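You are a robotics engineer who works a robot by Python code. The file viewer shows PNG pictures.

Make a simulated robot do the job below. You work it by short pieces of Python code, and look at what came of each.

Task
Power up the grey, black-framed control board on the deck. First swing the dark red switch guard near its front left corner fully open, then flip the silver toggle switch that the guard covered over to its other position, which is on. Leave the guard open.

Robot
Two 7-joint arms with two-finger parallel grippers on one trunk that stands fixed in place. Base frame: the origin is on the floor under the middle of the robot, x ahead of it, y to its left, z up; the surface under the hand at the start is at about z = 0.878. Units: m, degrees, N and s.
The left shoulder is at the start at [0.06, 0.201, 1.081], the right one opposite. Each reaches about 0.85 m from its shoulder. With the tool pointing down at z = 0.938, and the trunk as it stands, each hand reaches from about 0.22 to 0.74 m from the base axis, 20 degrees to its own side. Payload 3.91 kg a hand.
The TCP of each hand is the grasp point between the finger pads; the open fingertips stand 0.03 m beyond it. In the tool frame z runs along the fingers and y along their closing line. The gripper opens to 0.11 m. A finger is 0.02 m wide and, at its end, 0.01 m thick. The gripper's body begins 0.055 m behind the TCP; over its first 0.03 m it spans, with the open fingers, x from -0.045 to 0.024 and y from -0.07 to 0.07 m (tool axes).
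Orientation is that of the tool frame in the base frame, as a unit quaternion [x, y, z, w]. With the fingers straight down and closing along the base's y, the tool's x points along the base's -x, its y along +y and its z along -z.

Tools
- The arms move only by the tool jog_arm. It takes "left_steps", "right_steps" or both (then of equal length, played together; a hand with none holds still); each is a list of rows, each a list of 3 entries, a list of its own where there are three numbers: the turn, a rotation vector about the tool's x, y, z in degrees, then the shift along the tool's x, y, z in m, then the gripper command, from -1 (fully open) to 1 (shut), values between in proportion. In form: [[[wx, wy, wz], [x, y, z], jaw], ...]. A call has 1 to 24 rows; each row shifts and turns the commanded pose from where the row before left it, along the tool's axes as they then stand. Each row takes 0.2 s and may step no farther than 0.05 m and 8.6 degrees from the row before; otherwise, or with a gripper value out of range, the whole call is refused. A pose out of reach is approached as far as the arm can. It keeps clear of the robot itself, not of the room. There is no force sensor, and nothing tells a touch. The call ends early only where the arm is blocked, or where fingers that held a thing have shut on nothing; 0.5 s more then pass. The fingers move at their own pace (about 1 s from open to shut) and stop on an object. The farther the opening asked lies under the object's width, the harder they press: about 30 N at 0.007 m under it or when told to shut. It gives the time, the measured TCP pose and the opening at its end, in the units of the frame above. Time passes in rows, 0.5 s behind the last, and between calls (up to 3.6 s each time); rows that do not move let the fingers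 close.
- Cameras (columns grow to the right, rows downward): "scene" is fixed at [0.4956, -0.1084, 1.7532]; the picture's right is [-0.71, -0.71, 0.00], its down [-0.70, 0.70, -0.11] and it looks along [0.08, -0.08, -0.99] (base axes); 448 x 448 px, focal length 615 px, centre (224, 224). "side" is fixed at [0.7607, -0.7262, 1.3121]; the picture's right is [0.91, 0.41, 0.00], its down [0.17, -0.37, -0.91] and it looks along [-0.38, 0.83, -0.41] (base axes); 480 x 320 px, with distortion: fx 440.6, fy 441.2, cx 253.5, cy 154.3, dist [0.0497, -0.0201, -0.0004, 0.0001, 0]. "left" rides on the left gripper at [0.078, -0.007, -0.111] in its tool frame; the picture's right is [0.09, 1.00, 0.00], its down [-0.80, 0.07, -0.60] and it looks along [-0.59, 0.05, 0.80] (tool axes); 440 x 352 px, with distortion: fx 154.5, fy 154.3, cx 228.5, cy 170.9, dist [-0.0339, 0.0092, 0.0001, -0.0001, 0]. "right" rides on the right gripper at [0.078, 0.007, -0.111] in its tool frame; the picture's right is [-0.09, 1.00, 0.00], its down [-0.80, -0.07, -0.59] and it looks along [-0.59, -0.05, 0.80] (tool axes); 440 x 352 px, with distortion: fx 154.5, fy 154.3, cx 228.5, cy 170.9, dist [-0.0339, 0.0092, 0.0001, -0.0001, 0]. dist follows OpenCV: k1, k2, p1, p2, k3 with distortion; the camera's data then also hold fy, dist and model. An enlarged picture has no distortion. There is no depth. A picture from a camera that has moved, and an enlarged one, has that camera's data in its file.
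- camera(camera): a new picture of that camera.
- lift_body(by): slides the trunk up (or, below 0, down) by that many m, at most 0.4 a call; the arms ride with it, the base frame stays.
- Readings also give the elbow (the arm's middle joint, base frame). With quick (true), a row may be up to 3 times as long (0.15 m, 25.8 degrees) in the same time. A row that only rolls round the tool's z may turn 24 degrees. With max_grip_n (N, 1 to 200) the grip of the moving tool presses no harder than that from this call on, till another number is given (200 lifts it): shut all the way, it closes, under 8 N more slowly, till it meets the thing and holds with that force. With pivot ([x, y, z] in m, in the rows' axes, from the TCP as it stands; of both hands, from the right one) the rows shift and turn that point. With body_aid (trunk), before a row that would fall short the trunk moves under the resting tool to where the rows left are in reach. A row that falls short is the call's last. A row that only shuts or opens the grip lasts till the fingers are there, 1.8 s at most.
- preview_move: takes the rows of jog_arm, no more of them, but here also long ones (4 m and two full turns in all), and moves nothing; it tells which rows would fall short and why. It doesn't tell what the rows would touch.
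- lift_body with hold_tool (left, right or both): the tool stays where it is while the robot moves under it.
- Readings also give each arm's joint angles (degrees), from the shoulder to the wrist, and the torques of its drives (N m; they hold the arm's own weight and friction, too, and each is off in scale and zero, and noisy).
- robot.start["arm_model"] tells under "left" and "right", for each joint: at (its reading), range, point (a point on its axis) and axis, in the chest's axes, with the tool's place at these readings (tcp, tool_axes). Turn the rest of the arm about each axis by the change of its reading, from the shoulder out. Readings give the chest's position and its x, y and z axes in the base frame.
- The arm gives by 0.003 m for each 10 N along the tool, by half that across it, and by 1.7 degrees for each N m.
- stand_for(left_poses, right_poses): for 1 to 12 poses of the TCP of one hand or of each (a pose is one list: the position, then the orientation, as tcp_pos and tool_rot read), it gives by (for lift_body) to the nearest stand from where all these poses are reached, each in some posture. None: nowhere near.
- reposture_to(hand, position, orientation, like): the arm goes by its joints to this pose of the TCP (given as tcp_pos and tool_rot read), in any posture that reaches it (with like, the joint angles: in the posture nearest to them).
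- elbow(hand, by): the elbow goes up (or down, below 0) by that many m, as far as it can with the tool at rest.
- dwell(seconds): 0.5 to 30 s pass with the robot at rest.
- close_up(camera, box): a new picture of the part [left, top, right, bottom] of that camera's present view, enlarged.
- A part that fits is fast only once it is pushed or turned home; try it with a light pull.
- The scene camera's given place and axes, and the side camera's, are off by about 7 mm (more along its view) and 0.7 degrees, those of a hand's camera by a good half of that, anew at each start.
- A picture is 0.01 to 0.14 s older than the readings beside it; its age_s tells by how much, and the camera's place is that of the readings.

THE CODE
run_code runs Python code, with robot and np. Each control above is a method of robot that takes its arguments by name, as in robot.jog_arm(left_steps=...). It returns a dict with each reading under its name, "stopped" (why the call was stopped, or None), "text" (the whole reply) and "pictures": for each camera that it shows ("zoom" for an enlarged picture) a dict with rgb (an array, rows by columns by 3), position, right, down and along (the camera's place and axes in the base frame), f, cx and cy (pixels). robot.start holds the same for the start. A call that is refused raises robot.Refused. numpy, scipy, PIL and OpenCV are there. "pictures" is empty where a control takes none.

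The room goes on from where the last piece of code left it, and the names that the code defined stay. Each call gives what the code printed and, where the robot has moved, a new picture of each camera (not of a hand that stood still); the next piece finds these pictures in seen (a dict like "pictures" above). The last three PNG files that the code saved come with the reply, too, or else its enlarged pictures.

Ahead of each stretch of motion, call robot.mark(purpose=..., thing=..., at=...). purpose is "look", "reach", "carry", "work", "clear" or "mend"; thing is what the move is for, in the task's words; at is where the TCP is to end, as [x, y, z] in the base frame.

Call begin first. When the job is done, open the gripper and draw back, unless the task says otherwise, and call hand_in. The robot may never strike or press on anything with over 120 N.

Request:
begin()

```text
The code runs in /workdir/runs/start0.
t: 0.0
left_tcp_pos: [0.3755, 0.0456, 1.1657]
left_tool_rot: [0.0, 1.0, 0.0, -0.001]
left_grip_width: 0.1099
left_joint angles: [-42.2, 17.7, -5.3, 91.5, -14.4, 83.4, 40.2]
left_joint torques: [-2.88, -7.1, 1.51, -6.25, 0.01, 0.03, 0.01]
left_elbow: [0.138, 0.2482, 1.4084]
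right_tcp_pos: [0.404, -0.3179, 1.0969]
right_tool_rot: [0.0, 1.0, -0.001, 0.0]
right_grip_width: 0.11
right_joint angles: [12.5, 7.7, 7.9, 98.7, -22.0, 73.2, 1.7]
right_joint torques: [-2.9, -12.45, 1.6, -6.65, 0.03, -0.05, 0.0]
right_elbow: [0.1054, -0.3232, 1.3946]
trunk travel left (down, up): [-0.525, 0.065]
chest position: [0.0014, -0.0008, 1.0812]
chest axes: [[1.0, 0.0002, -0.0014], [-0.0002, 1.0, 0.0006], [0.0014, -0.0006, 1.0]]
at 0 s; pictures: scene, right, left, side
```

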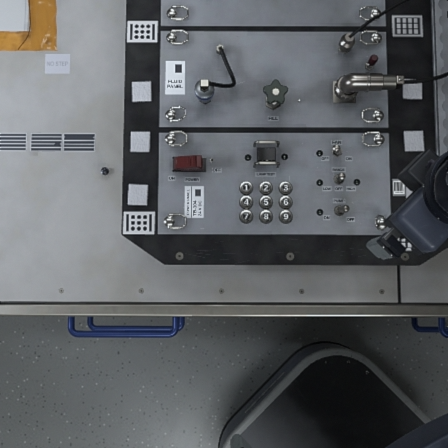

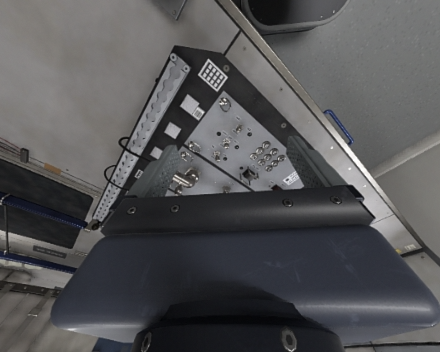

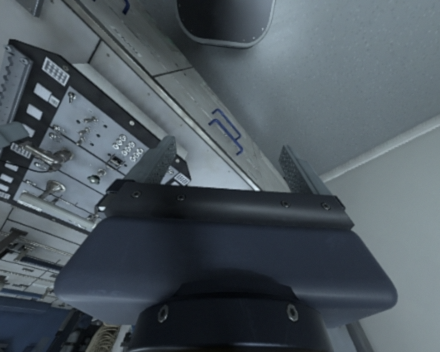

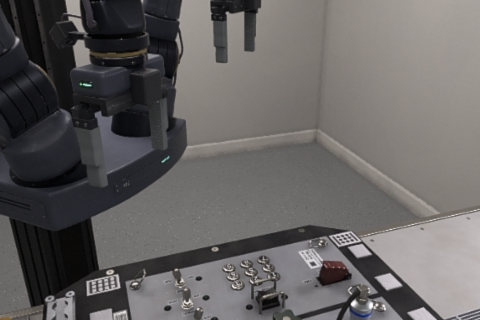

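```python
from PIL import Image
a=robot.close_up(camera="scene", box=[155,125,235,205])
b=robot.close_up(camera="side", box=[295,240,375,300])
c=robot.close_up(camera="scene", box=[110,20,330,240])
for n,p in zip("abc",(a,b,c)):
    z=p['pictures']['zoom']; print({k:v for k,v in z.items() if k!='rgb'}, z['rgb'].shape)
    Image.fromarray(z['rgb']).save(n+".png")
print(robot.start['arm_model'])
print(robot.start.keys())
for k,v in robot.start['pictures'].items(): print(k,{q:w for q,w in v.items() if q!='rgb'})
```

```text
{'position': array([ 0.4956, -0.1084,  1.7532]), 'right': array([-0.7083, -0.7059,  0.    ]), 'down': array([-0.7018,  0.7042, -0.1076]), 'along': array([ 0.0759, -0.0762, -0.9942]), 'f': 3446.4, 'cx': 386.4, 'cy': 554.4, 'age_s': 0.1} (448, 448, 3)
{'position': array([ 0.7607, -0.7262,  1.3121]), 'right': array([0.9114, 0.4114, 0.    ]), 'down': array([ 0.1674, -0.3708, -0.9135]), 'along': array([-0.3759,  0.8326, -0.4068]), 'f': 2364.7, 'cx': -195.1, 'cy': -457.1, 'age_s': 0.085} (320, 480, 3)
{'position': array([ 0.4956, -0.1084,  1.7532]), 'right': array([-0.7083, -0.7059,  0.    ]), 'down': array([-0.7018,  0.7042, -0.1076]), 'along': array([ 0.0759, -0.0762, -0.9942]), 'f': 1253.2, 'cx': 232.1, 'cy': 415.4, 'age_s': 0.1} (448, 448, 3)
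{'left': {'at': [-42.23, 17.68, -5.33, 91.5, -14.4, 83.43, 40.22], 'range': [[-129.0, 129.0], [-84.0, 118.0], [-147.0, 147.0], [2.0, 152.0], [-164.0, 164.0], [-115.0, 115.0], [-172.0, 172.0]], 'point': [[0.0587, 0.1468, -0.151], [0.0585, 0.202, 0.0002], [0.0812, 0.2158, 0.0981], [0.1341, 0.2479, 0.3264], [0.2098, 0.1838, 0.3152], [0.3709, 0.0478, 0.2913], [0.371, 0.0477, 0.2213]], 'axis': [[-0.0013, 0.3435, 0.9392], [0.6725, 0.6954, -0.2534], [-0.2235, -0.1355, -0.9652], [0.604, 0.758, -0.2463], [-0.7589, 0.6414, 0.1127], [0.6455, 0.7637, 0.0007], [-0.0018, 0.0006, 1.0]], 'slides': [False, False, False, False, False, False, False], 'tcp': [0.3712, 0.0476, 0.0863], 'tool_axes': [[-1.0, -0.0002, -0.0018], [-0.0002, 1.0, -0.0006], [0.0018, -0.0006, -1.0]]}, 'right': {'at': [12.45, 7.72, 7.87, 98.69, -22.01, 73.17, 1.68], 'range': [[-129.0, 129.0], [-84.0, 118.0], [-147.0, 147.0], [2.0, 152.0], [-164.0, 164.0], [-115.0, 115.0], [-172.0, 172.0]], 'point': [[0.0587, -0.1457, -0.1508], [0.0585, -0.2008, 0.0004], [0.0717, -0.2379, 0.0938], [0.1024, -0.3246, 0.3118], [0.198, -0.3218, 0.2831], [0.4011, -0.3159, 0.222], [0.4012, -0.3159, 0.152]], 'axis': [[0.0013, 0.3424, -0.9396], [0.2151, 0.9175, 0.3346], [0.1299, -0.3665, 0.9213], [0.0805, 0.93, 0.3586], [0.9573, 0.0281, -0.2879], [-0.0295, 0.9996, -0.0004], [0.0018, -0.0003, -1.0]], 'slides': [False, False, False, False, False, False, False], 'tcp': [0.4015, -0.3159, 0.017], 'tool_axes': [[-1.0, -0.0002, -0.0018], [-0.0002, 1.0, -0.0003], [0.0018, -0.0003, -1.0]]}}
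dict_keys(['stopped', 'text', 't', 'left_tcp_pos', 'left_tool_rot', 'left_grip_width', 'left_joint angles', 'left_joint torques', 'left_elbow', 'right_tcp_pos', 'right_tool_rot', 'right_grip_width', 'right_joint angles', 'right_joint torques', 'right_elbow', 'trunk travel left (down, up)', 'chest position', 'chest axes', 'pictures', 'arm_model'])
scene {'position': array([ 0.4956, -0.1084,  1.7532]), 'right': array([-0.7083, -0.7059,  0.    ]), 'down': array([-0.7018,  0.7042, -0.1076]), 'along': array([ 0.0759, -0.0762, -0.9942]), 'f': 615.4, 'cx': 224.0, 'cy': 224.0, 'age_s': 0.1}
right {'position': array([ 0.3267, -0.3115,  1.2079]), 'right': array([ 8.900e-02,  9.961e-01, -5.000e-04]), 'down': array([ 0.8019, -0.0713,  0.5931]), 'along': array([ 0.5907, -0.0531, -0.8051]), 'f': 154.5, 'cx': 228.5, 'cy': 170.9, 'fy': 154.3, 'dist': array([-0.0339,  0.0092,  0.0001, -0.0001,  0.    ]), 'model': 'radial', 'age_s': 0.085}
left {'position': array([0.2962, 0.0385, 1.2774]), 'right': array([-8.91e-02,  9.96e-01, -1.00e-04]), 'down': array([0.8012, 0.0717, 0.594 ]), 'along': array([ 0.5916,  0.0528, -0.8044]), 'f': 154.5, 'cx': 228.5, 'cy': 170.9, 'fy': 154.3, 'dist': array([-0.0339,  0.0092,  0.0001, -0.0001,  0.    ]), 'model': 'radial', 'age_s': 0.095}
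side {'position': array([ 0.7607, -0.7262,  1.3121]), 'right': array([0.9114, 0.4114, 0.    ]), 'down': array([ 0.1674, -0.3708, -0.9135]), 'along': array([-0.3759,  0.8326, -0.4068]), 'f': 440.6, 'cx': 253.5, 'cy': 154.3, 'fy': 441.2, 'dist': array([ 0.0497, -0.0201, -0.0004,  0.0001,  0.    ]), 'model': 'radial', 'age_s': 0.085}
at 0 s; pictures: a.png, b.png, c.png
```

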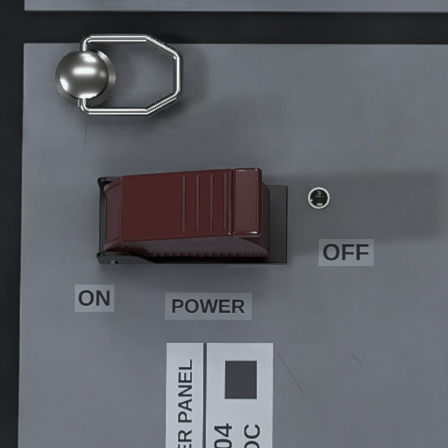

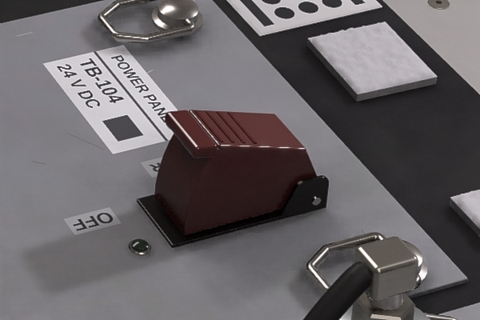

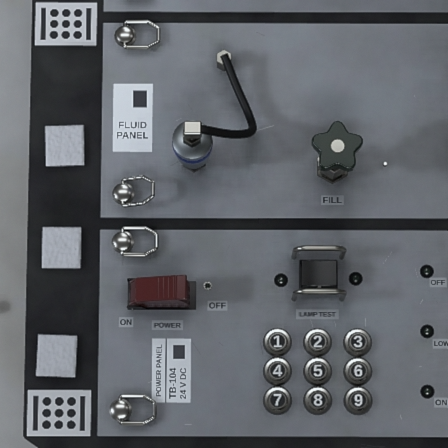

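```python
import cv2
def zoom(cam,box,name,scale=2):
    z=robot.close_up(camera=cam, box=box)['pictures']['zoom']
    im=cv2.resize(z['rgb'],None,fx=scale,fy=scale,interpolation=cv2.INTER_CUBIC)
    Image.fromarray(im).save(name+".png")
    return z
A=zoom("scene",[163,137,219,193],"a")
B=zoom("side",[310,252,364,288],"b")
for z in (A,B): print({k:v for k,v in z.items() if k!='rgb'}, z['rgb'].shape)
C=zoom("side",[210,200,390,320],"c")
print({k:v for k,v in C.items() if k!='rgb'})
```

```text
{'position': array([ 0.4956, -0.1084,  1.7532]), 'right': array([-0.7083, -0.7059,  0.    ]), 'down': array([-0.7018,  0.7042, -0.1076]), 'along': array([ 0.0759, -0.0762, -0.9942]), 'f': 4923.5, 'cx': 488.0, 'cy': 696.0, 'age_s': 0.1} (448, 448, 3)
{'position': array([ 0.7607, -0.7262,  1.3121]), 'right': array([0.9114, 0.4114, 0.    ]), 'down': array([ 0.1674, -0.3708, -0.9135]), 'along': array([-0.3759,  0.8326, -0.4068]), 'f': 3932.0, 'cx': -501.3, 'cy': -866.3, 'age_s': 0.085} (320, 480, 3)
{'position': array([ 0.7607, -0.7262,  1.3121]), 'right': array([0.9114, 0.4114, 0.    ]), 'down': array([ 0.1674, -0.3708, -0.9135]), 'along': array([-0.3759,  0.8326, -0.4068]), 'f': 1179.6, 'cx': 116.2, 'cy': -121.1, 'age_s': 0.085}
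at 0 s; pictures: a.png, b.png, c.png
```

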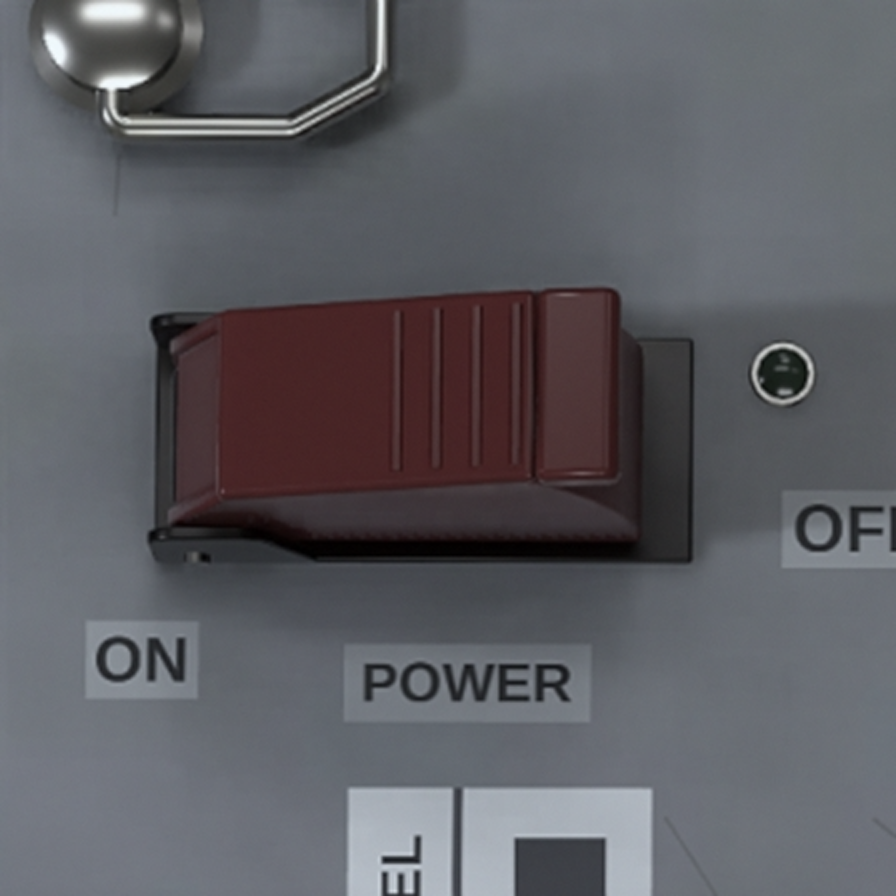

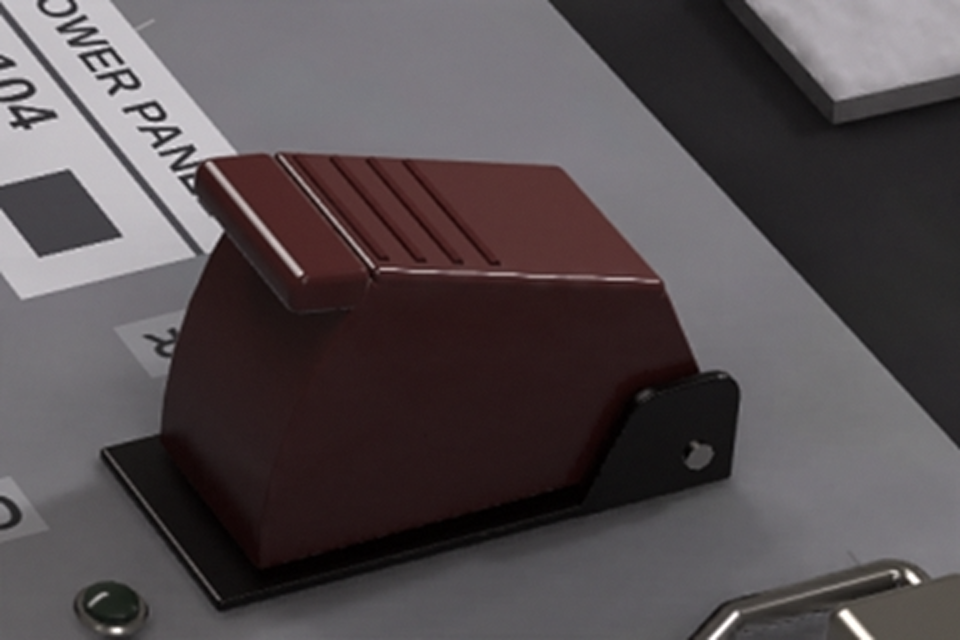

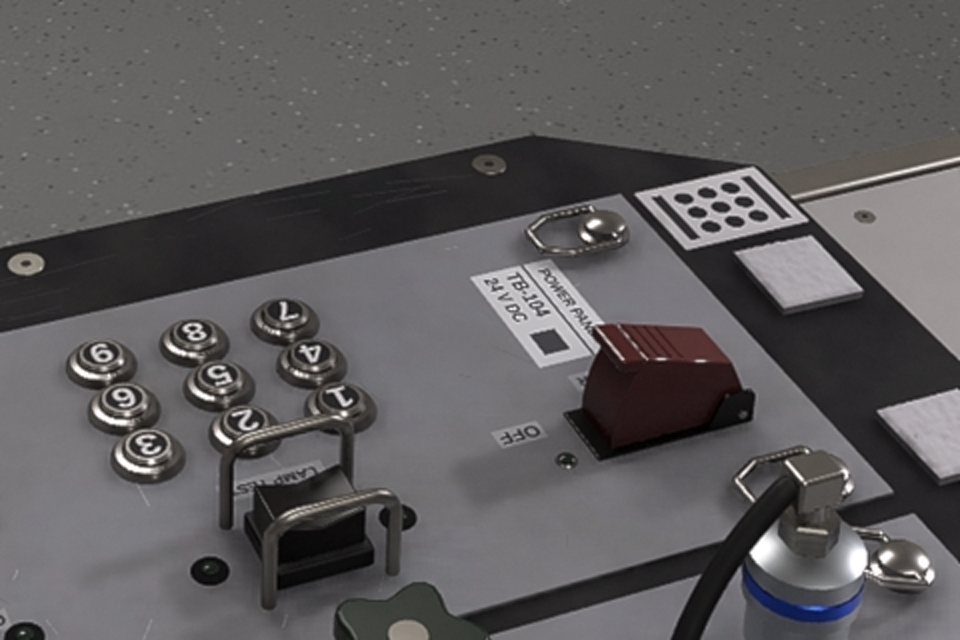

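```python
def ray(z,u,v,s=2):
    u=(u+0.5)/s-0.5; v=(v+0.5)/s-0.5
    d=z['along']+z['right']*(u-z['cx'])/z['f']+z['down']*(v-z['cy'])/z.get('fy',z['f'])
    return np.array(z['position']),d/np.linalg.norm(d)
def tri(*rays):
    M=np.zeros((3,3));b=np.zeros(3)
    for p,d in rays:
        P=np.eye(3)-np.outer(d,d);M+=P;b+=P@p
    x=np.linalg.solve(M,b)
    return x,[np.linalg.norm(np.cross(x-p,d)) for p,d in rays]
pts={'plate_far':((692,340),(222,606)),'plate_near':((692,560),(102,452)),'led':((783,373),(112,603)),
'lip_far':((617,291),(300,280)),'lip_near':((617,478),(203,162)),'back_far':((222,312),(660,281)),'back_near':((220,494),(560,166)),
'front_far':((535,292),(377,272)),'front_near':((533,479),(277,155)),'label_corner':((652,789),(22,298)),'sq':((605,838),(40,256)),'brk':((153,318),(735,378))}
P={}
for k,(a,b) in pts.items():
    x,e=tri(ray(A,*a),ray(B,*b));P[k]=x;print(k,x.round(4),np.round(e,4))
U=np.array([0.7083,0.7059,0]);V=np.array([-0.7059,0.7083,0]);Z=np.array([0,0,1.])
O=(P['plate_far']+P['plate_near'])/2
for k,x in P.items(): print(k,np.round([(x-O)@U,(x-O)@V,(x-O)[2]],4))
print(O)
```

```text
plate_far [ 0.6456 -0.2254  0.881 ] [0.0022 0.0022]
plate_near [ 0.6313 -0.2112  0.881 ] [0.0023 0.0023]
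led [ 0.6375 -0.2291  0.8813] [0.0023 0.0023]
lip_far [ 0.6483 -0.2199  0.9104] [0.002 0.002]
lip_near [ 0.6368 -0.2082  0.9101] [0.0019 0.0019]
back_far [ 0.6729 -0.1953  0.9007] [0.0026 0.0026]
back_near [ 0.6616 -0.1838  0.9005] [0.0024 0.0024]
front_far [ 0.6534 -0.2149  0.9093] [0.0021 0.0021]
front_near [ 0.6419 -0.2032  0.9089] [0.0021 0.0021]
label_corner [ 0.6191 -0.1941  0.8804] [0.0024 0.0024]
sq [ 0.6188 -0.188   0.8804] [0.0024 0.0024]
brk [ 0.6791 -0.1917  0.8902] [0.0025 0.0025]
plate_far [ 0.0001 -0.0101 -0.    ]
plate_near [-0.0001  0.0101  0.    ]
led [-0.0082 -0.007   0.0003]
lip_far [ 0.0059 -0.0081  0.0294]
lip_near [0.006  0.0083 0.0291]
back_far [ 0.0406 -0.008   0.0197]
back_near [0.0408 0.0081 0.0195]
front_far [ 0.013  -0.0082  0.0283]
front_near [0.0131 0.0083 0.028 ]
label_corner [ 0.0034  0.0308 -0.0006]
sq [ 0.0075  0.0353 -0.0006]
brk [ 0.0476 -0.0098  0.0092]
[ 0.63843739 -0.21833227  0.88098586]
at 0 s; pictures: none, as the robot has not moved
```

```python
D=zoom("side",[50,95,200,195],"a")
E=zoom("scene",[355,195,435,275],"b")
F=zoom("right",[140,90,340,250],"c")
for z in (D,E,F): print({k:v for k,v in z.items() if k!='rgb'}, z['rgb'].shape)
```

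```text
{'position': array([ 0.7607, -0.7262,  1.3121]), 'right': array([0.9114, 0.4114, 0.    ]), 'down': array([ 0.1674, -0.3708, -0.9135]), 'along': array([-0.3759,  0.8326, -0.4068]), 'f': 1413.7, 'cx': 649.1, 'cy': 189.6, 'age_s': 0.085} (320, 480, 3)
{'position': array([ 0.4956, -0.1084,  1.7532]), 'right': array([-0.7083, -0.7059,  0.    ]), 'down': array([-0.7018,  0.7042, -0.1076]), 'along': array([ 0.0759, -0.0762, -0.9942]), 'f': 3446.4, 'cx': -733.6, 'cy': 162.4, 'age_s': 0.1} (448, 448, 3)
{'position': array([ 0.3267, -0.3115,  1.2079]), 'right': array([ 8.900e-02,  9.961e-01, -5.000e-04]), 'down': array([ 0.8019, -0.0713,  0.5931]), 'along': array([ 0.5907, -0.0531, -0.8051]), 'f': 330.7, 'cx': 194.2, 'cy': 177.3, 'age_s': 0.085} (351, 440, 3)
at 0 s; pictures: a.png, b.png, c.png
```

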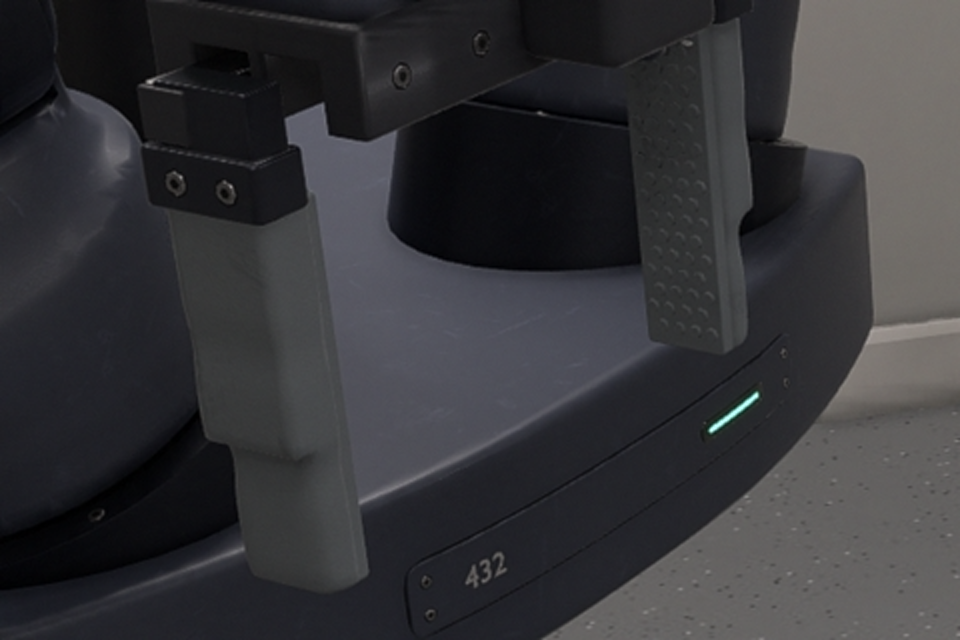

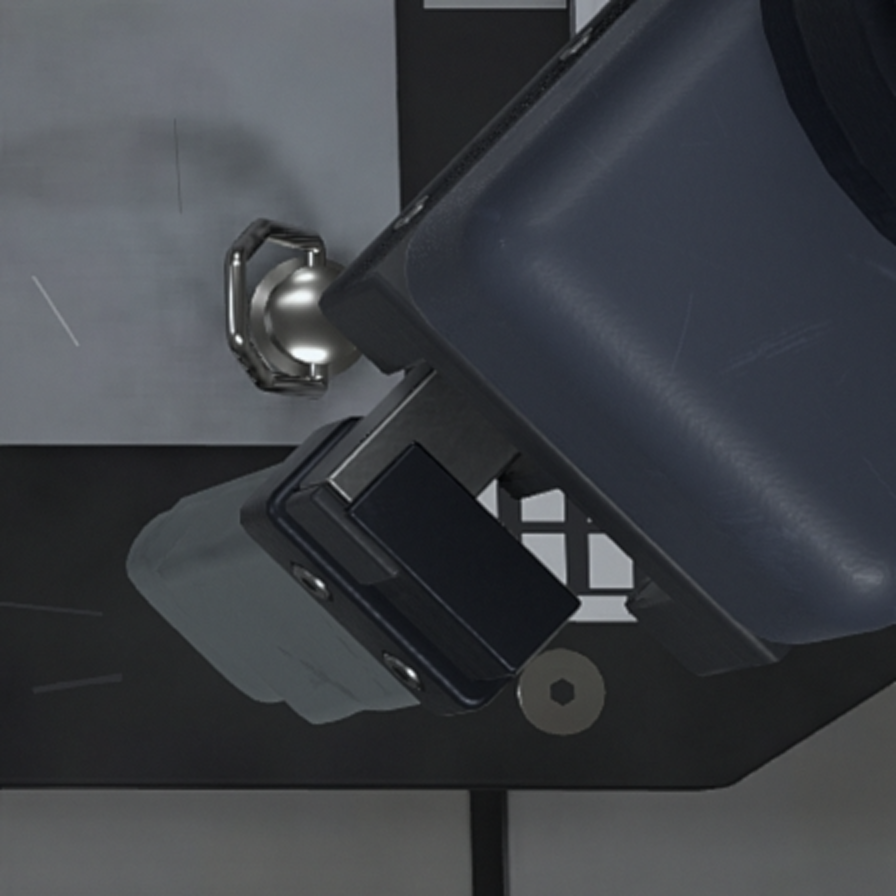

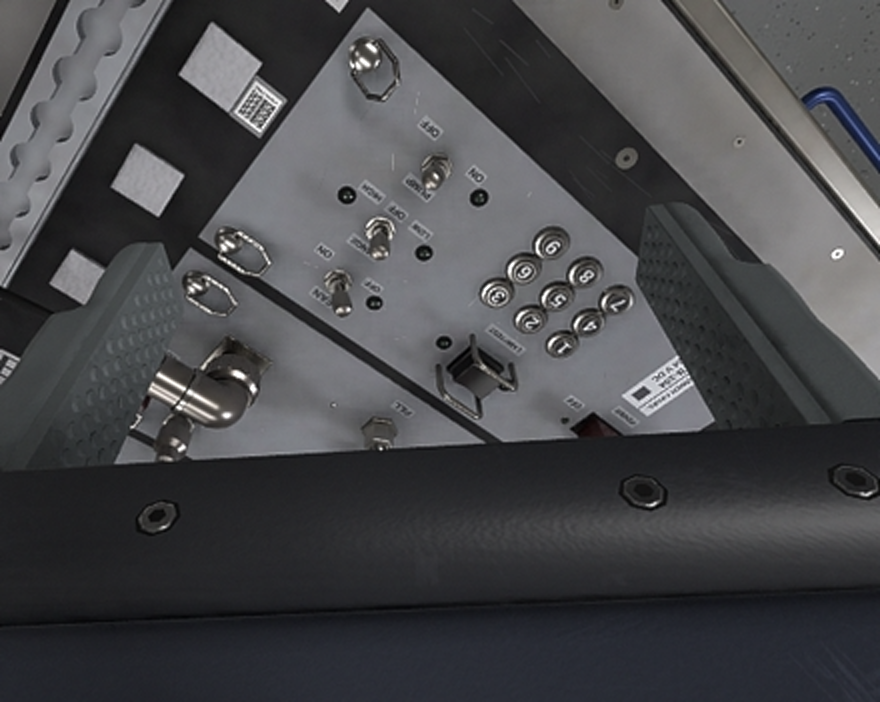

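```python
from scipy.spatial.transform import Rotation as R
def proj(z,X,s=2):
    d=np.asarray(X)-z['position'];w=d@z['along']
    u=z['cx']+z['f']*(d@z['right'])/w; v=z['cy']+z.get('fy',z['f'])*(d@z['down'])/w
    return np.array([(u+0.5)*s-0.5,(v+0.5)*s-0.5])
st=robot.start
p=np.array(st['right_tcp_pos']);Rm=R.from_quat(st['right_tool_rot']).as_matrix()
for sx in(-1,1):
  for sy in(-1,1):
    X=p+Rm@[0.01*sx,0.055*sy,0.03]
    print(sx,sy,proj(D,X).round(),proj(F,X).round(),proj(E,X).round())
print('led in F',proj(F,P['led']))
S1=zoom("scene",[150,40,310,200],"a")
S2=zoom("side",[225,225,405,320],"b")
S3=zoom("right",[225,145,305,209],"c")
# keep sharp tiles of the scene for later
tiles={}
for bx in ([150,120,230,200],[220,120,300,200],[150,170,230,250],[220,170,300,250],[300,130,380,210]):
    tiles[tuple(bx)]=robot.close_up(camera="scene",box=bx)['pictures']['zoom']
```

```text
-1 -1 [378. 568.] [179. 319.] [ 955. -221.]
-1 1 [723. 353.] [617. 285.] [205. 549.]
1 -1 [294. 547.] [156. 249.] [1100.  -83.]
1 1 [647. 339.] [628. 210.] [351. 690.]
led in F [553.33716712 429.3853816 ]
at 0 s; pictures: a.png, b.png, c.png
```

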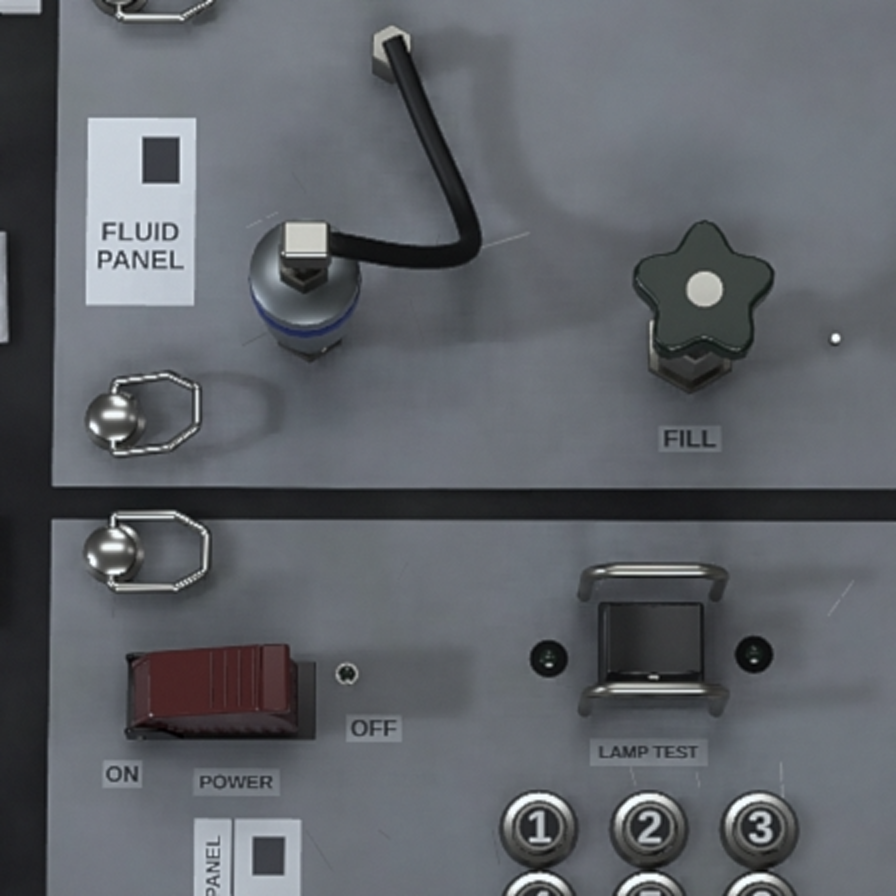

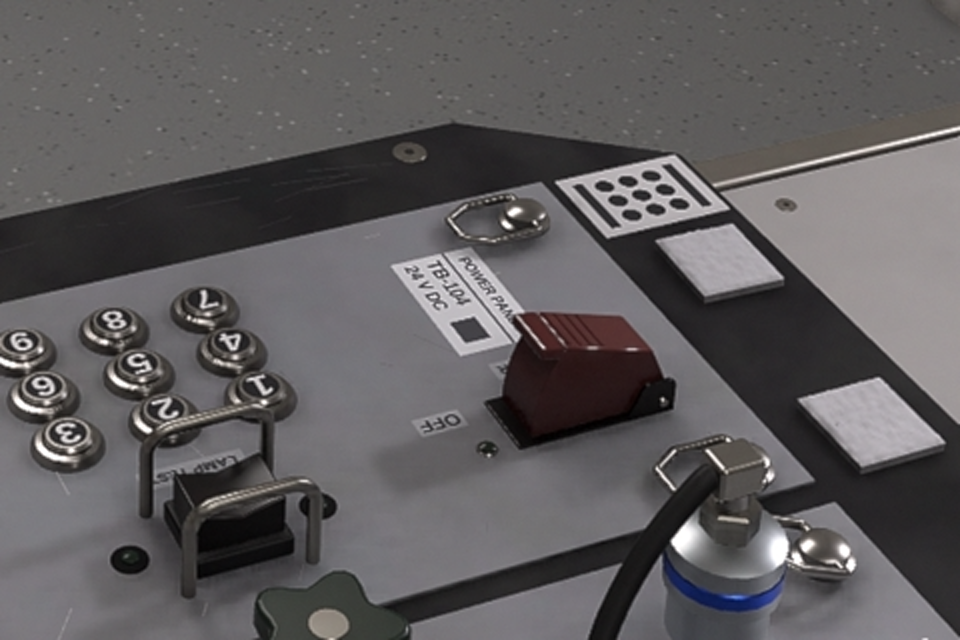

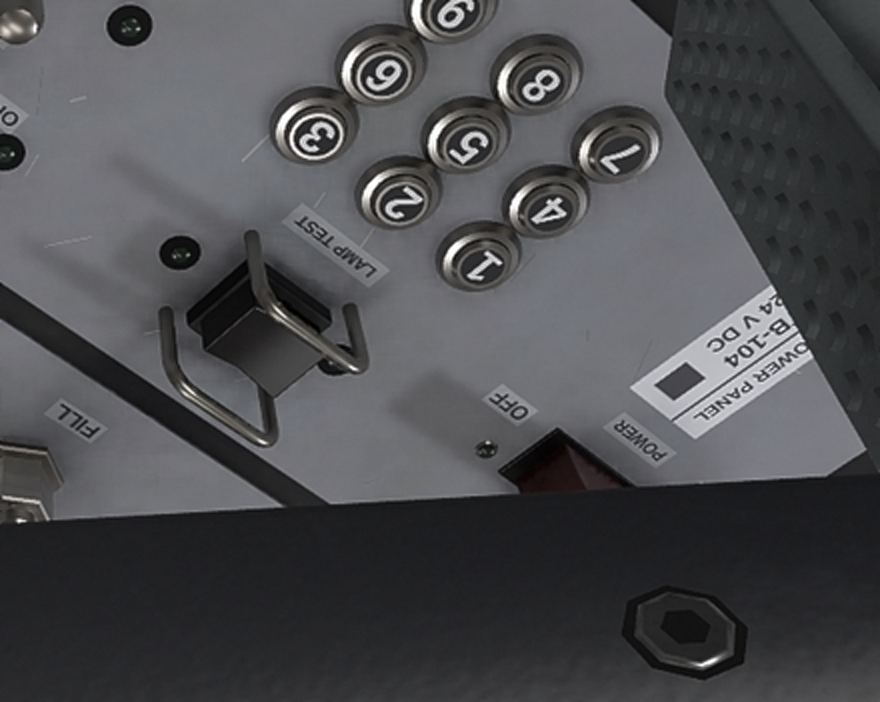

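```python
def onz(r,z):
    p,d=r;return p+d*(z-p[2])/d[2]
def loc(x,O_=None):
    x=x-(O if O_ is None else O_);return np.round([x@U,x@V,x[2]],4)
for k,a,b in [('conn top',(306,238),(735,455)),('fill',(704,289),(327,624)),('lamp hoop',(653,570),(250,494))]:
    x,e=tri(ray(S1,*a),ray(S2,*b));print(k,x.round(4),loc(x),np.round(e,4))
for zz in (0.87,0.878,0.886):
    print(zz,'scene',onz(ray(A,783,373),zz).round(4),'side',onz(ray(B,112,603),zz).round(4),'hand',onz(ray(S3,486,449),zz).round(4))
print(tri(ray(B,112,603),ray(S3,486,449)))
print(tri(ray(A,783,373),ray(S3,486,449)))
def Rtool(tilt):
    # tilt>0: hand leans toward +U (fingers point back to -U)
    R0=np.column_stack([-U,V,-Z])
    return R.from_rotvec(V*np.radians(tilt)).as_matrix()@R0
print(Rtool(-30))
for tilt,tip in [(-40,O+0.015*U+0.02*Z),(-30,O+0.015*U+0.02*Z),(0,O+0.065*U+0.03*Z),(10,O+0.065*U+0.03*Z),(20,O+0.065*U+0.03*Z),(30,O+0.065*U+0.03*Z)]:
    Rt=Rtool(tilt);tcp=tip-Rt[:,2]*0.025
    r=robot.stand_for(right_poses=[list(tcp)+list(R.from_matrix(Rt).as_quat())])
    print(tilt,r['text'])
L=zoom("left",[80,110,180,190],"a")
```

```text
conn top [ 0.7088 -0.2878  0.95  ] [ 0.0008 -0.0988  0.069 ] [0.002 0.002]
fill [ 0.636  -0.3528  0.9287] [-0.0967 -0.0935  0.0477] [0.0021 0.0021]
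lamp hoop [ 0.5972 -0.2988  0.9069] [-0.086  -0.0279  0.0259] [0.0029 0.0029]
0.87 scene [ 0.6416 -0.2299  0.87  ] side [ 0.6322 -0.2171  0.87  ] hand [ 0.6403 -0.2188  0.87  ]
0.878 scene [ 0.6403 -0.2288  0.878 ] side [ 0.6345 -0.2263  0.878 ] hand [ 0.6329 -0.221   0.878 ]
0.886 scene [ 0.6389 -0.2277  0.886 ] side [ 0.6369 -0.2355  0.886 ] hand [ 0.6255 -0.2232  0.886 ]
(array([ 0.63410432, -0.22133725,  0.87521888]), [np.float64(0.001332479455248977), np.float64(0.0013324794552489112)])
(array([ 0.63806095, -0.22456597,  0.87596944]), [np.float64(0.005071167174285295), np.float64(0.005071167174285298)])
[[-6.13407305e-01 -7.05900000e-01  3.54150269e-01]
 [-6.11328839e-01  7.08300000e-01  3.52950268e-01]
 [-4.99992229e-01 -1.36867209e-17 -8.66027537e-01]]
-40 by: 0.0
-30 by: 0.0
0 by: None
10 by: None
20 by: None
30 by: None
at 0 s; pictures: scene, side, a.png
```

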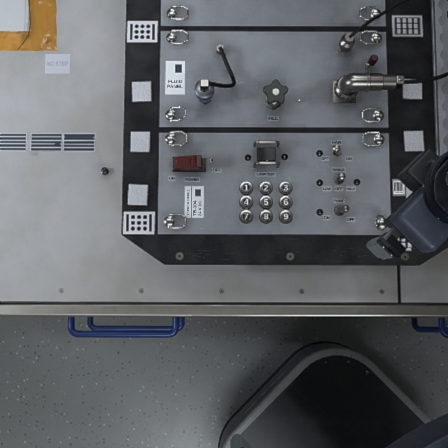

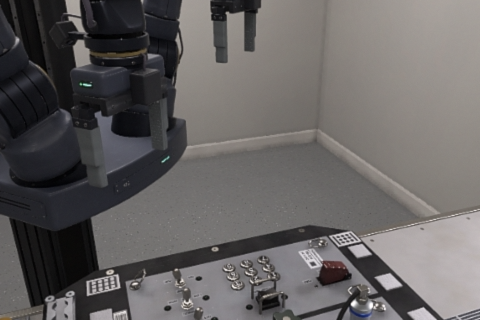

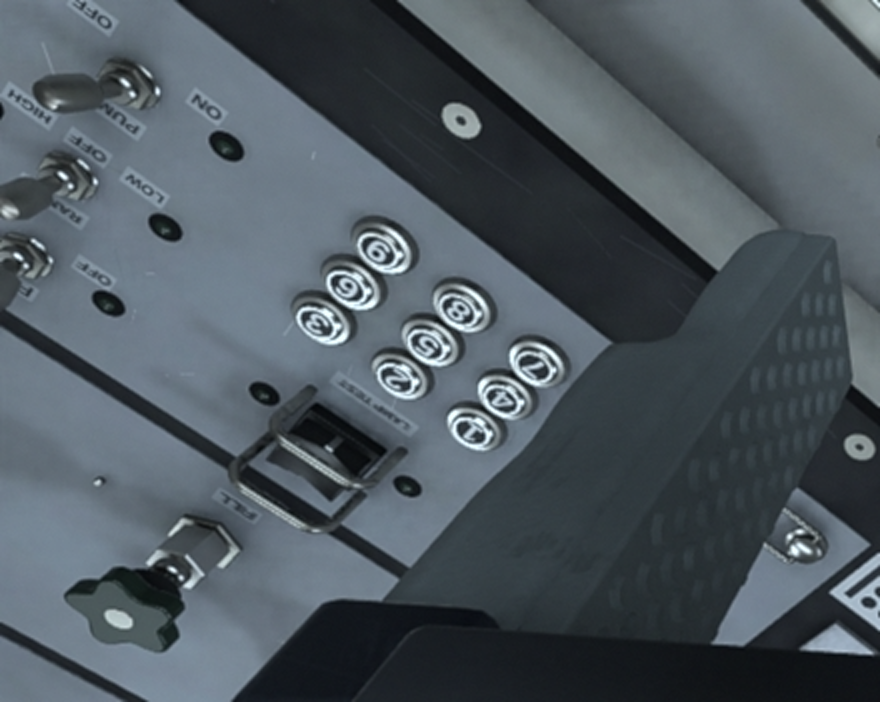

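```python
from scipy.spatial.transform import Slerp
def jaw(w): return float(np.clip(1-2*w/0.11,-1,1))
def rows_from(p0,R0,poses):
    rows=[]
    for p,Rm,j in poses:
        rows.append([list(map(float,R.from_matrix(R0.T@Rm).as_rotvec(degrees=True))),list(map(float,R0.T@(p-p0))),float(j)])
        p0,R0=p,Rm
    return rows
def line(p0,R0,p1,R1,n,j0,j1,ease=True):
    sl=Slerp([0,1],R.from_matrix([R0,R1]));out=[]
    for i in range(1,n+1):
        t=i/n;s=(3*t*t-2*t**3) if ease else t
        out.append((p0+(p1-p0)*s,sl(min(s,1)).as_matrix(),j0+(j1-j0)*min(1,t*1.3)))
    return out
U=U/np.linalg.norm(U);V=np.cross(Z,U)
p0=np.array(st['right_tcp_pos']);R0=R.from_quat(st['right_tool_rot']).as_matrix()
O1=O+np.array([-0.003,0.006,-0.004])
H=O1+0.0445*U+0.004*Z
def arcpose(th,tilt,H,g=(-0.030,0.017),d=0.024):
    q=H+R.from_rotvec(V*np.radians(th)).apply(g[0]*U+g[1]*Z)
    Rt=Rtool(tilt);return q-Rt[:,2]*d,Rt
pg,Rg=arcpose(0,-35,H)
pre=pg-Rg[:,2]*0.05
print(pg,pre,loc(arcpose(110,-15,H)[0],O1))
for te in (-25,-20,-15,-10,-5,0):
    poses=[(pre,Rg,0.2),(pg,Rg,0.2)]+[(*arcpose(th,-35+(te+35)*th/120,H),0.2) for th in range(10,121,10)]
    r=robot.preview_move(right_steps=rows_from(p0,R0,poses));print(te,r['text'])
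```

```text
[ 0.63595741 -0.21181402  0.91764551] [ 0.61564403 -0.23205856  0.95860311] [ 0.0645 -0.      0.0496]
-25 every row is in reach
-20 every row is in reach
-15 every row is in reach
-10 every row is in reach
-5 every row is in reach
0 every row is in reach
at 0 s; pictures: scene, side
```

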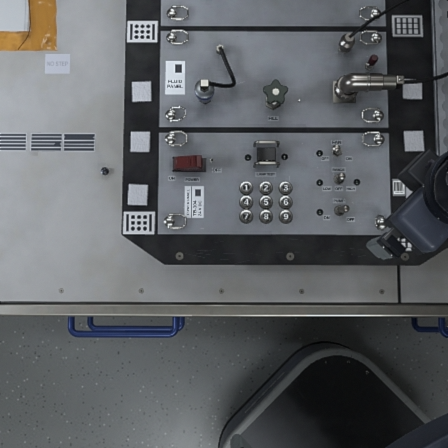

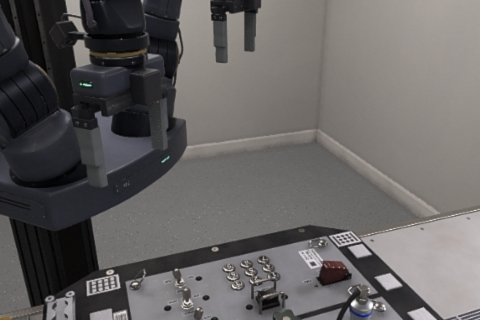

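```python
robot.mark(purpose="reach",thing="dark red switch guard",at=[float(x) for x in pg])
poses=line(p0,R0,pre,Rg,13,-1,jaw(0.036))
r=robot.jog_arm(right_steps=rows_from(p0,R0,poses))
print(r['text'])
def cur(r): return np.array(r['right_tcp_pos']),R.from_quat(r['right_tool_rot']).as_matrix()
pc,Rc=cur(r);print(pc-pre,R.from_matrix(Rg.T@Rc).as_rotvec(degrees=True))
r1=r
H1=zoom("right",[180,125,280,205],"a")
B1=zoom("side",[280,215,370,295],"b")
A1=zoom("scene",[160,125,240,205],"c")
```

```text
t: 3.6
left_tcp_pos: [0.3752, 0.0456, 1.1655]
left_tool_rot: [0.001, 1.0, 0.001, -0.001]
left_grip_width: 0.1099
left_joint angles: [-42.3, 17.6, -5.3, 91.6, -14.4, 83.5, 40.3]
left_joint torques: [-2.87, -6.97, 1.5, -6.33, 0.03, 0.03, 0.02]
left_elbow: [0.138, 0.2482, 1.4084]
right_tcp_pos: [0.6142, -0.2279, 0.9591]
right_tool_rot: [-0.363, 0.882, 0.115, 0.276]
right_grip_width: 0.0361
right_joint angles: [26.7, 42.9, 25.5, 83.8, -12.8, 33.9, -50.8]
right_joint torques: [-4.49, -23.08, 3.35, -4.9, 0.33, -0.52, 0.02]
right_elbow: [0.2672, -0.3858, 1.2789]
right joints allow a turn about the tool's z of: [270.0, -150.0]
trunk travel left (down, up): [-0.525, 0.065]
chest position: [0.0012, -0.0008, 1.0807]
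chest axes: [[1.0, 0.0, -0.0019], [0.0, 1.0, 0.0006], [0.0019, -0.0006, 1.0]]
[-0.00144403  0.00415856  0.00049689] [-0.04962043  0.18873051  0.17782921]
at 4 s; pictures: scene, right, side, a.png, b.png, c.png
```

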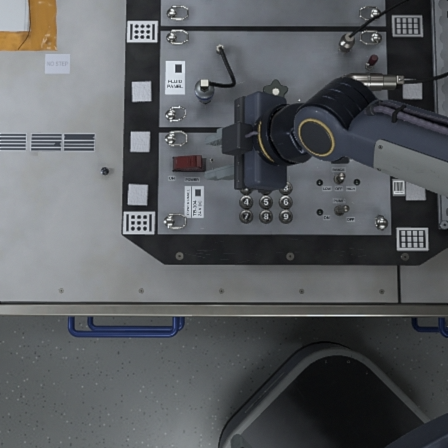

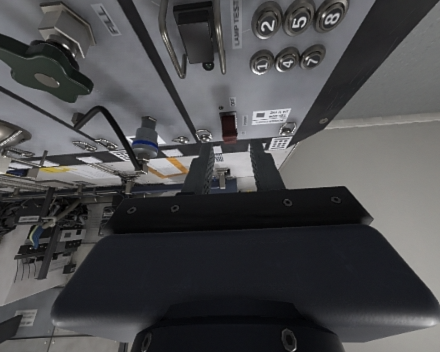

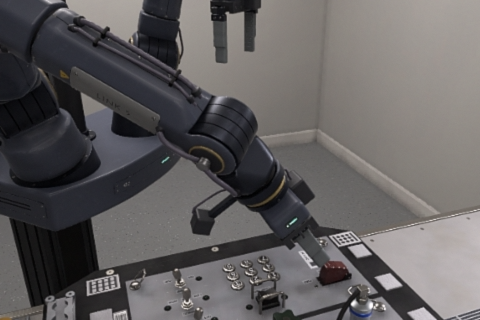

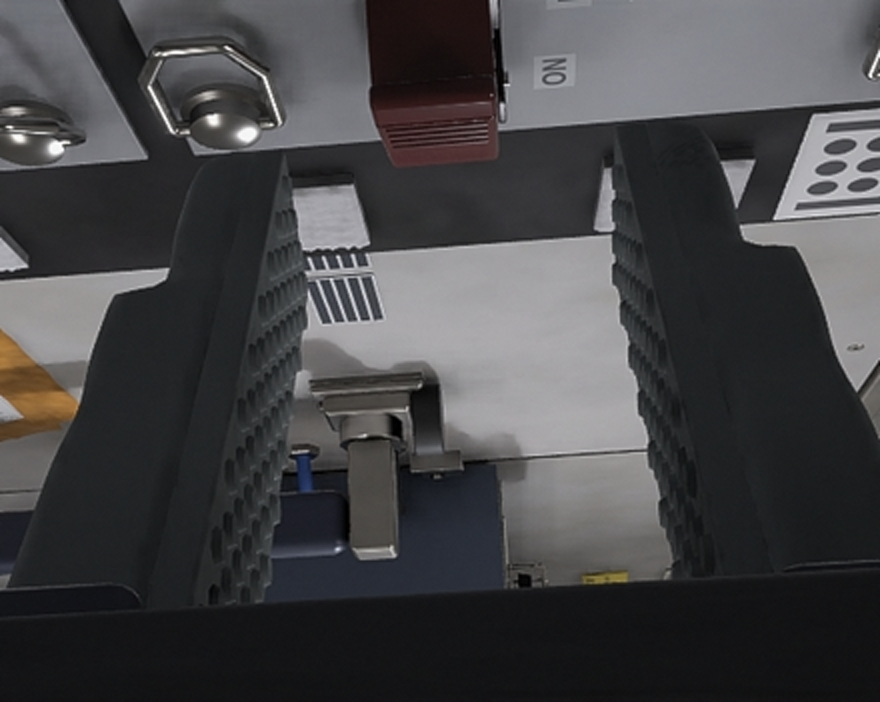

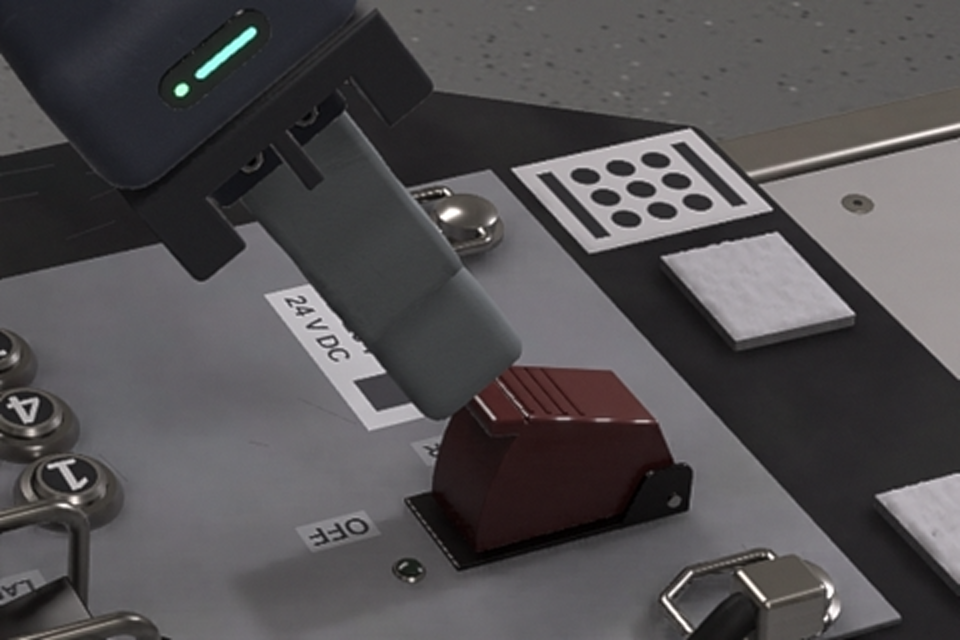

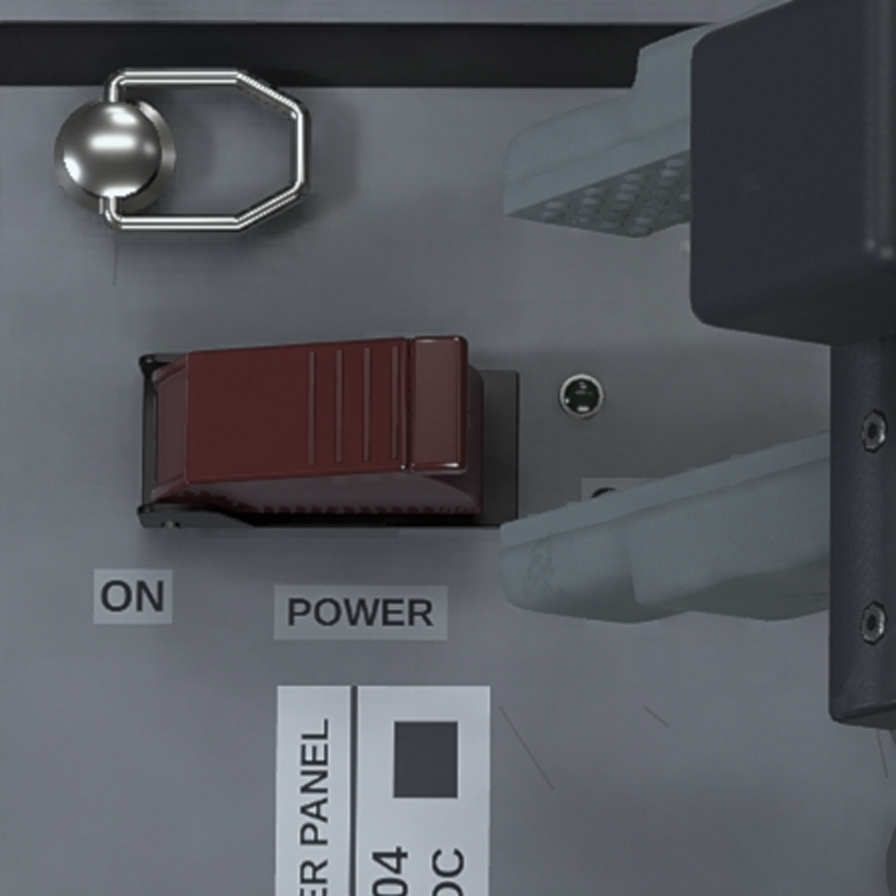

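```python
rows=rows_from(p0,R0,poses)
for frac in (0,0.5,1):
    p_,R_=p0.copy(),R0.copy()
    for w,s,j in rows:
        p_=p_+R_@R.from_rotvec(np.array(w)*frac,degrees=True).apply(s);R_=R_@R.from_rotvec(w,degrees=True).as_matrix()
    print(frac,(pc-p_).round(4))
for sx in(-1,1):
  for sy in(-1,1):
    X=pc+Rc@[0.01*sx,0.018*sy,0.03]
    X2=pc+Rc@[0.01*sx,0.028*sy,0.03]
    print(sx,sy,'hand',proj(H1,X).round(),'side',proj(B1,X).round(),proj(B1,X2).round(),'scene',proj(A1,X).round())
H2=zoom("right",[195,88,270,148],"a")
H3=zoom("right",[160,0,350,152],"b")
B2=zoom("side",[296,232,350,272],"c")
```

```text
0 [-0.0014  0.0042  0.0005]
0.5 [-0.0019 -0.0047 -0.0061]
1 [-0.0018 -0.0135 -0.0129]
-1 -1 hand [309. 317.] side [494. 287.] [522. 320.] scene [510. 296.]
-1 1 hand [598. 295.] side [396. 174.] [371. 145.] scene [508. 591.]
1 -1 hand [285. 172.] side [405. 361.] [433. 396.] scene [647. 317.]
1 1 hand [596. 147.] side [312. 245.] [288. 215.] scene [646. 608.]
at 4 s; pictures: a.png, b.png, c.png
```

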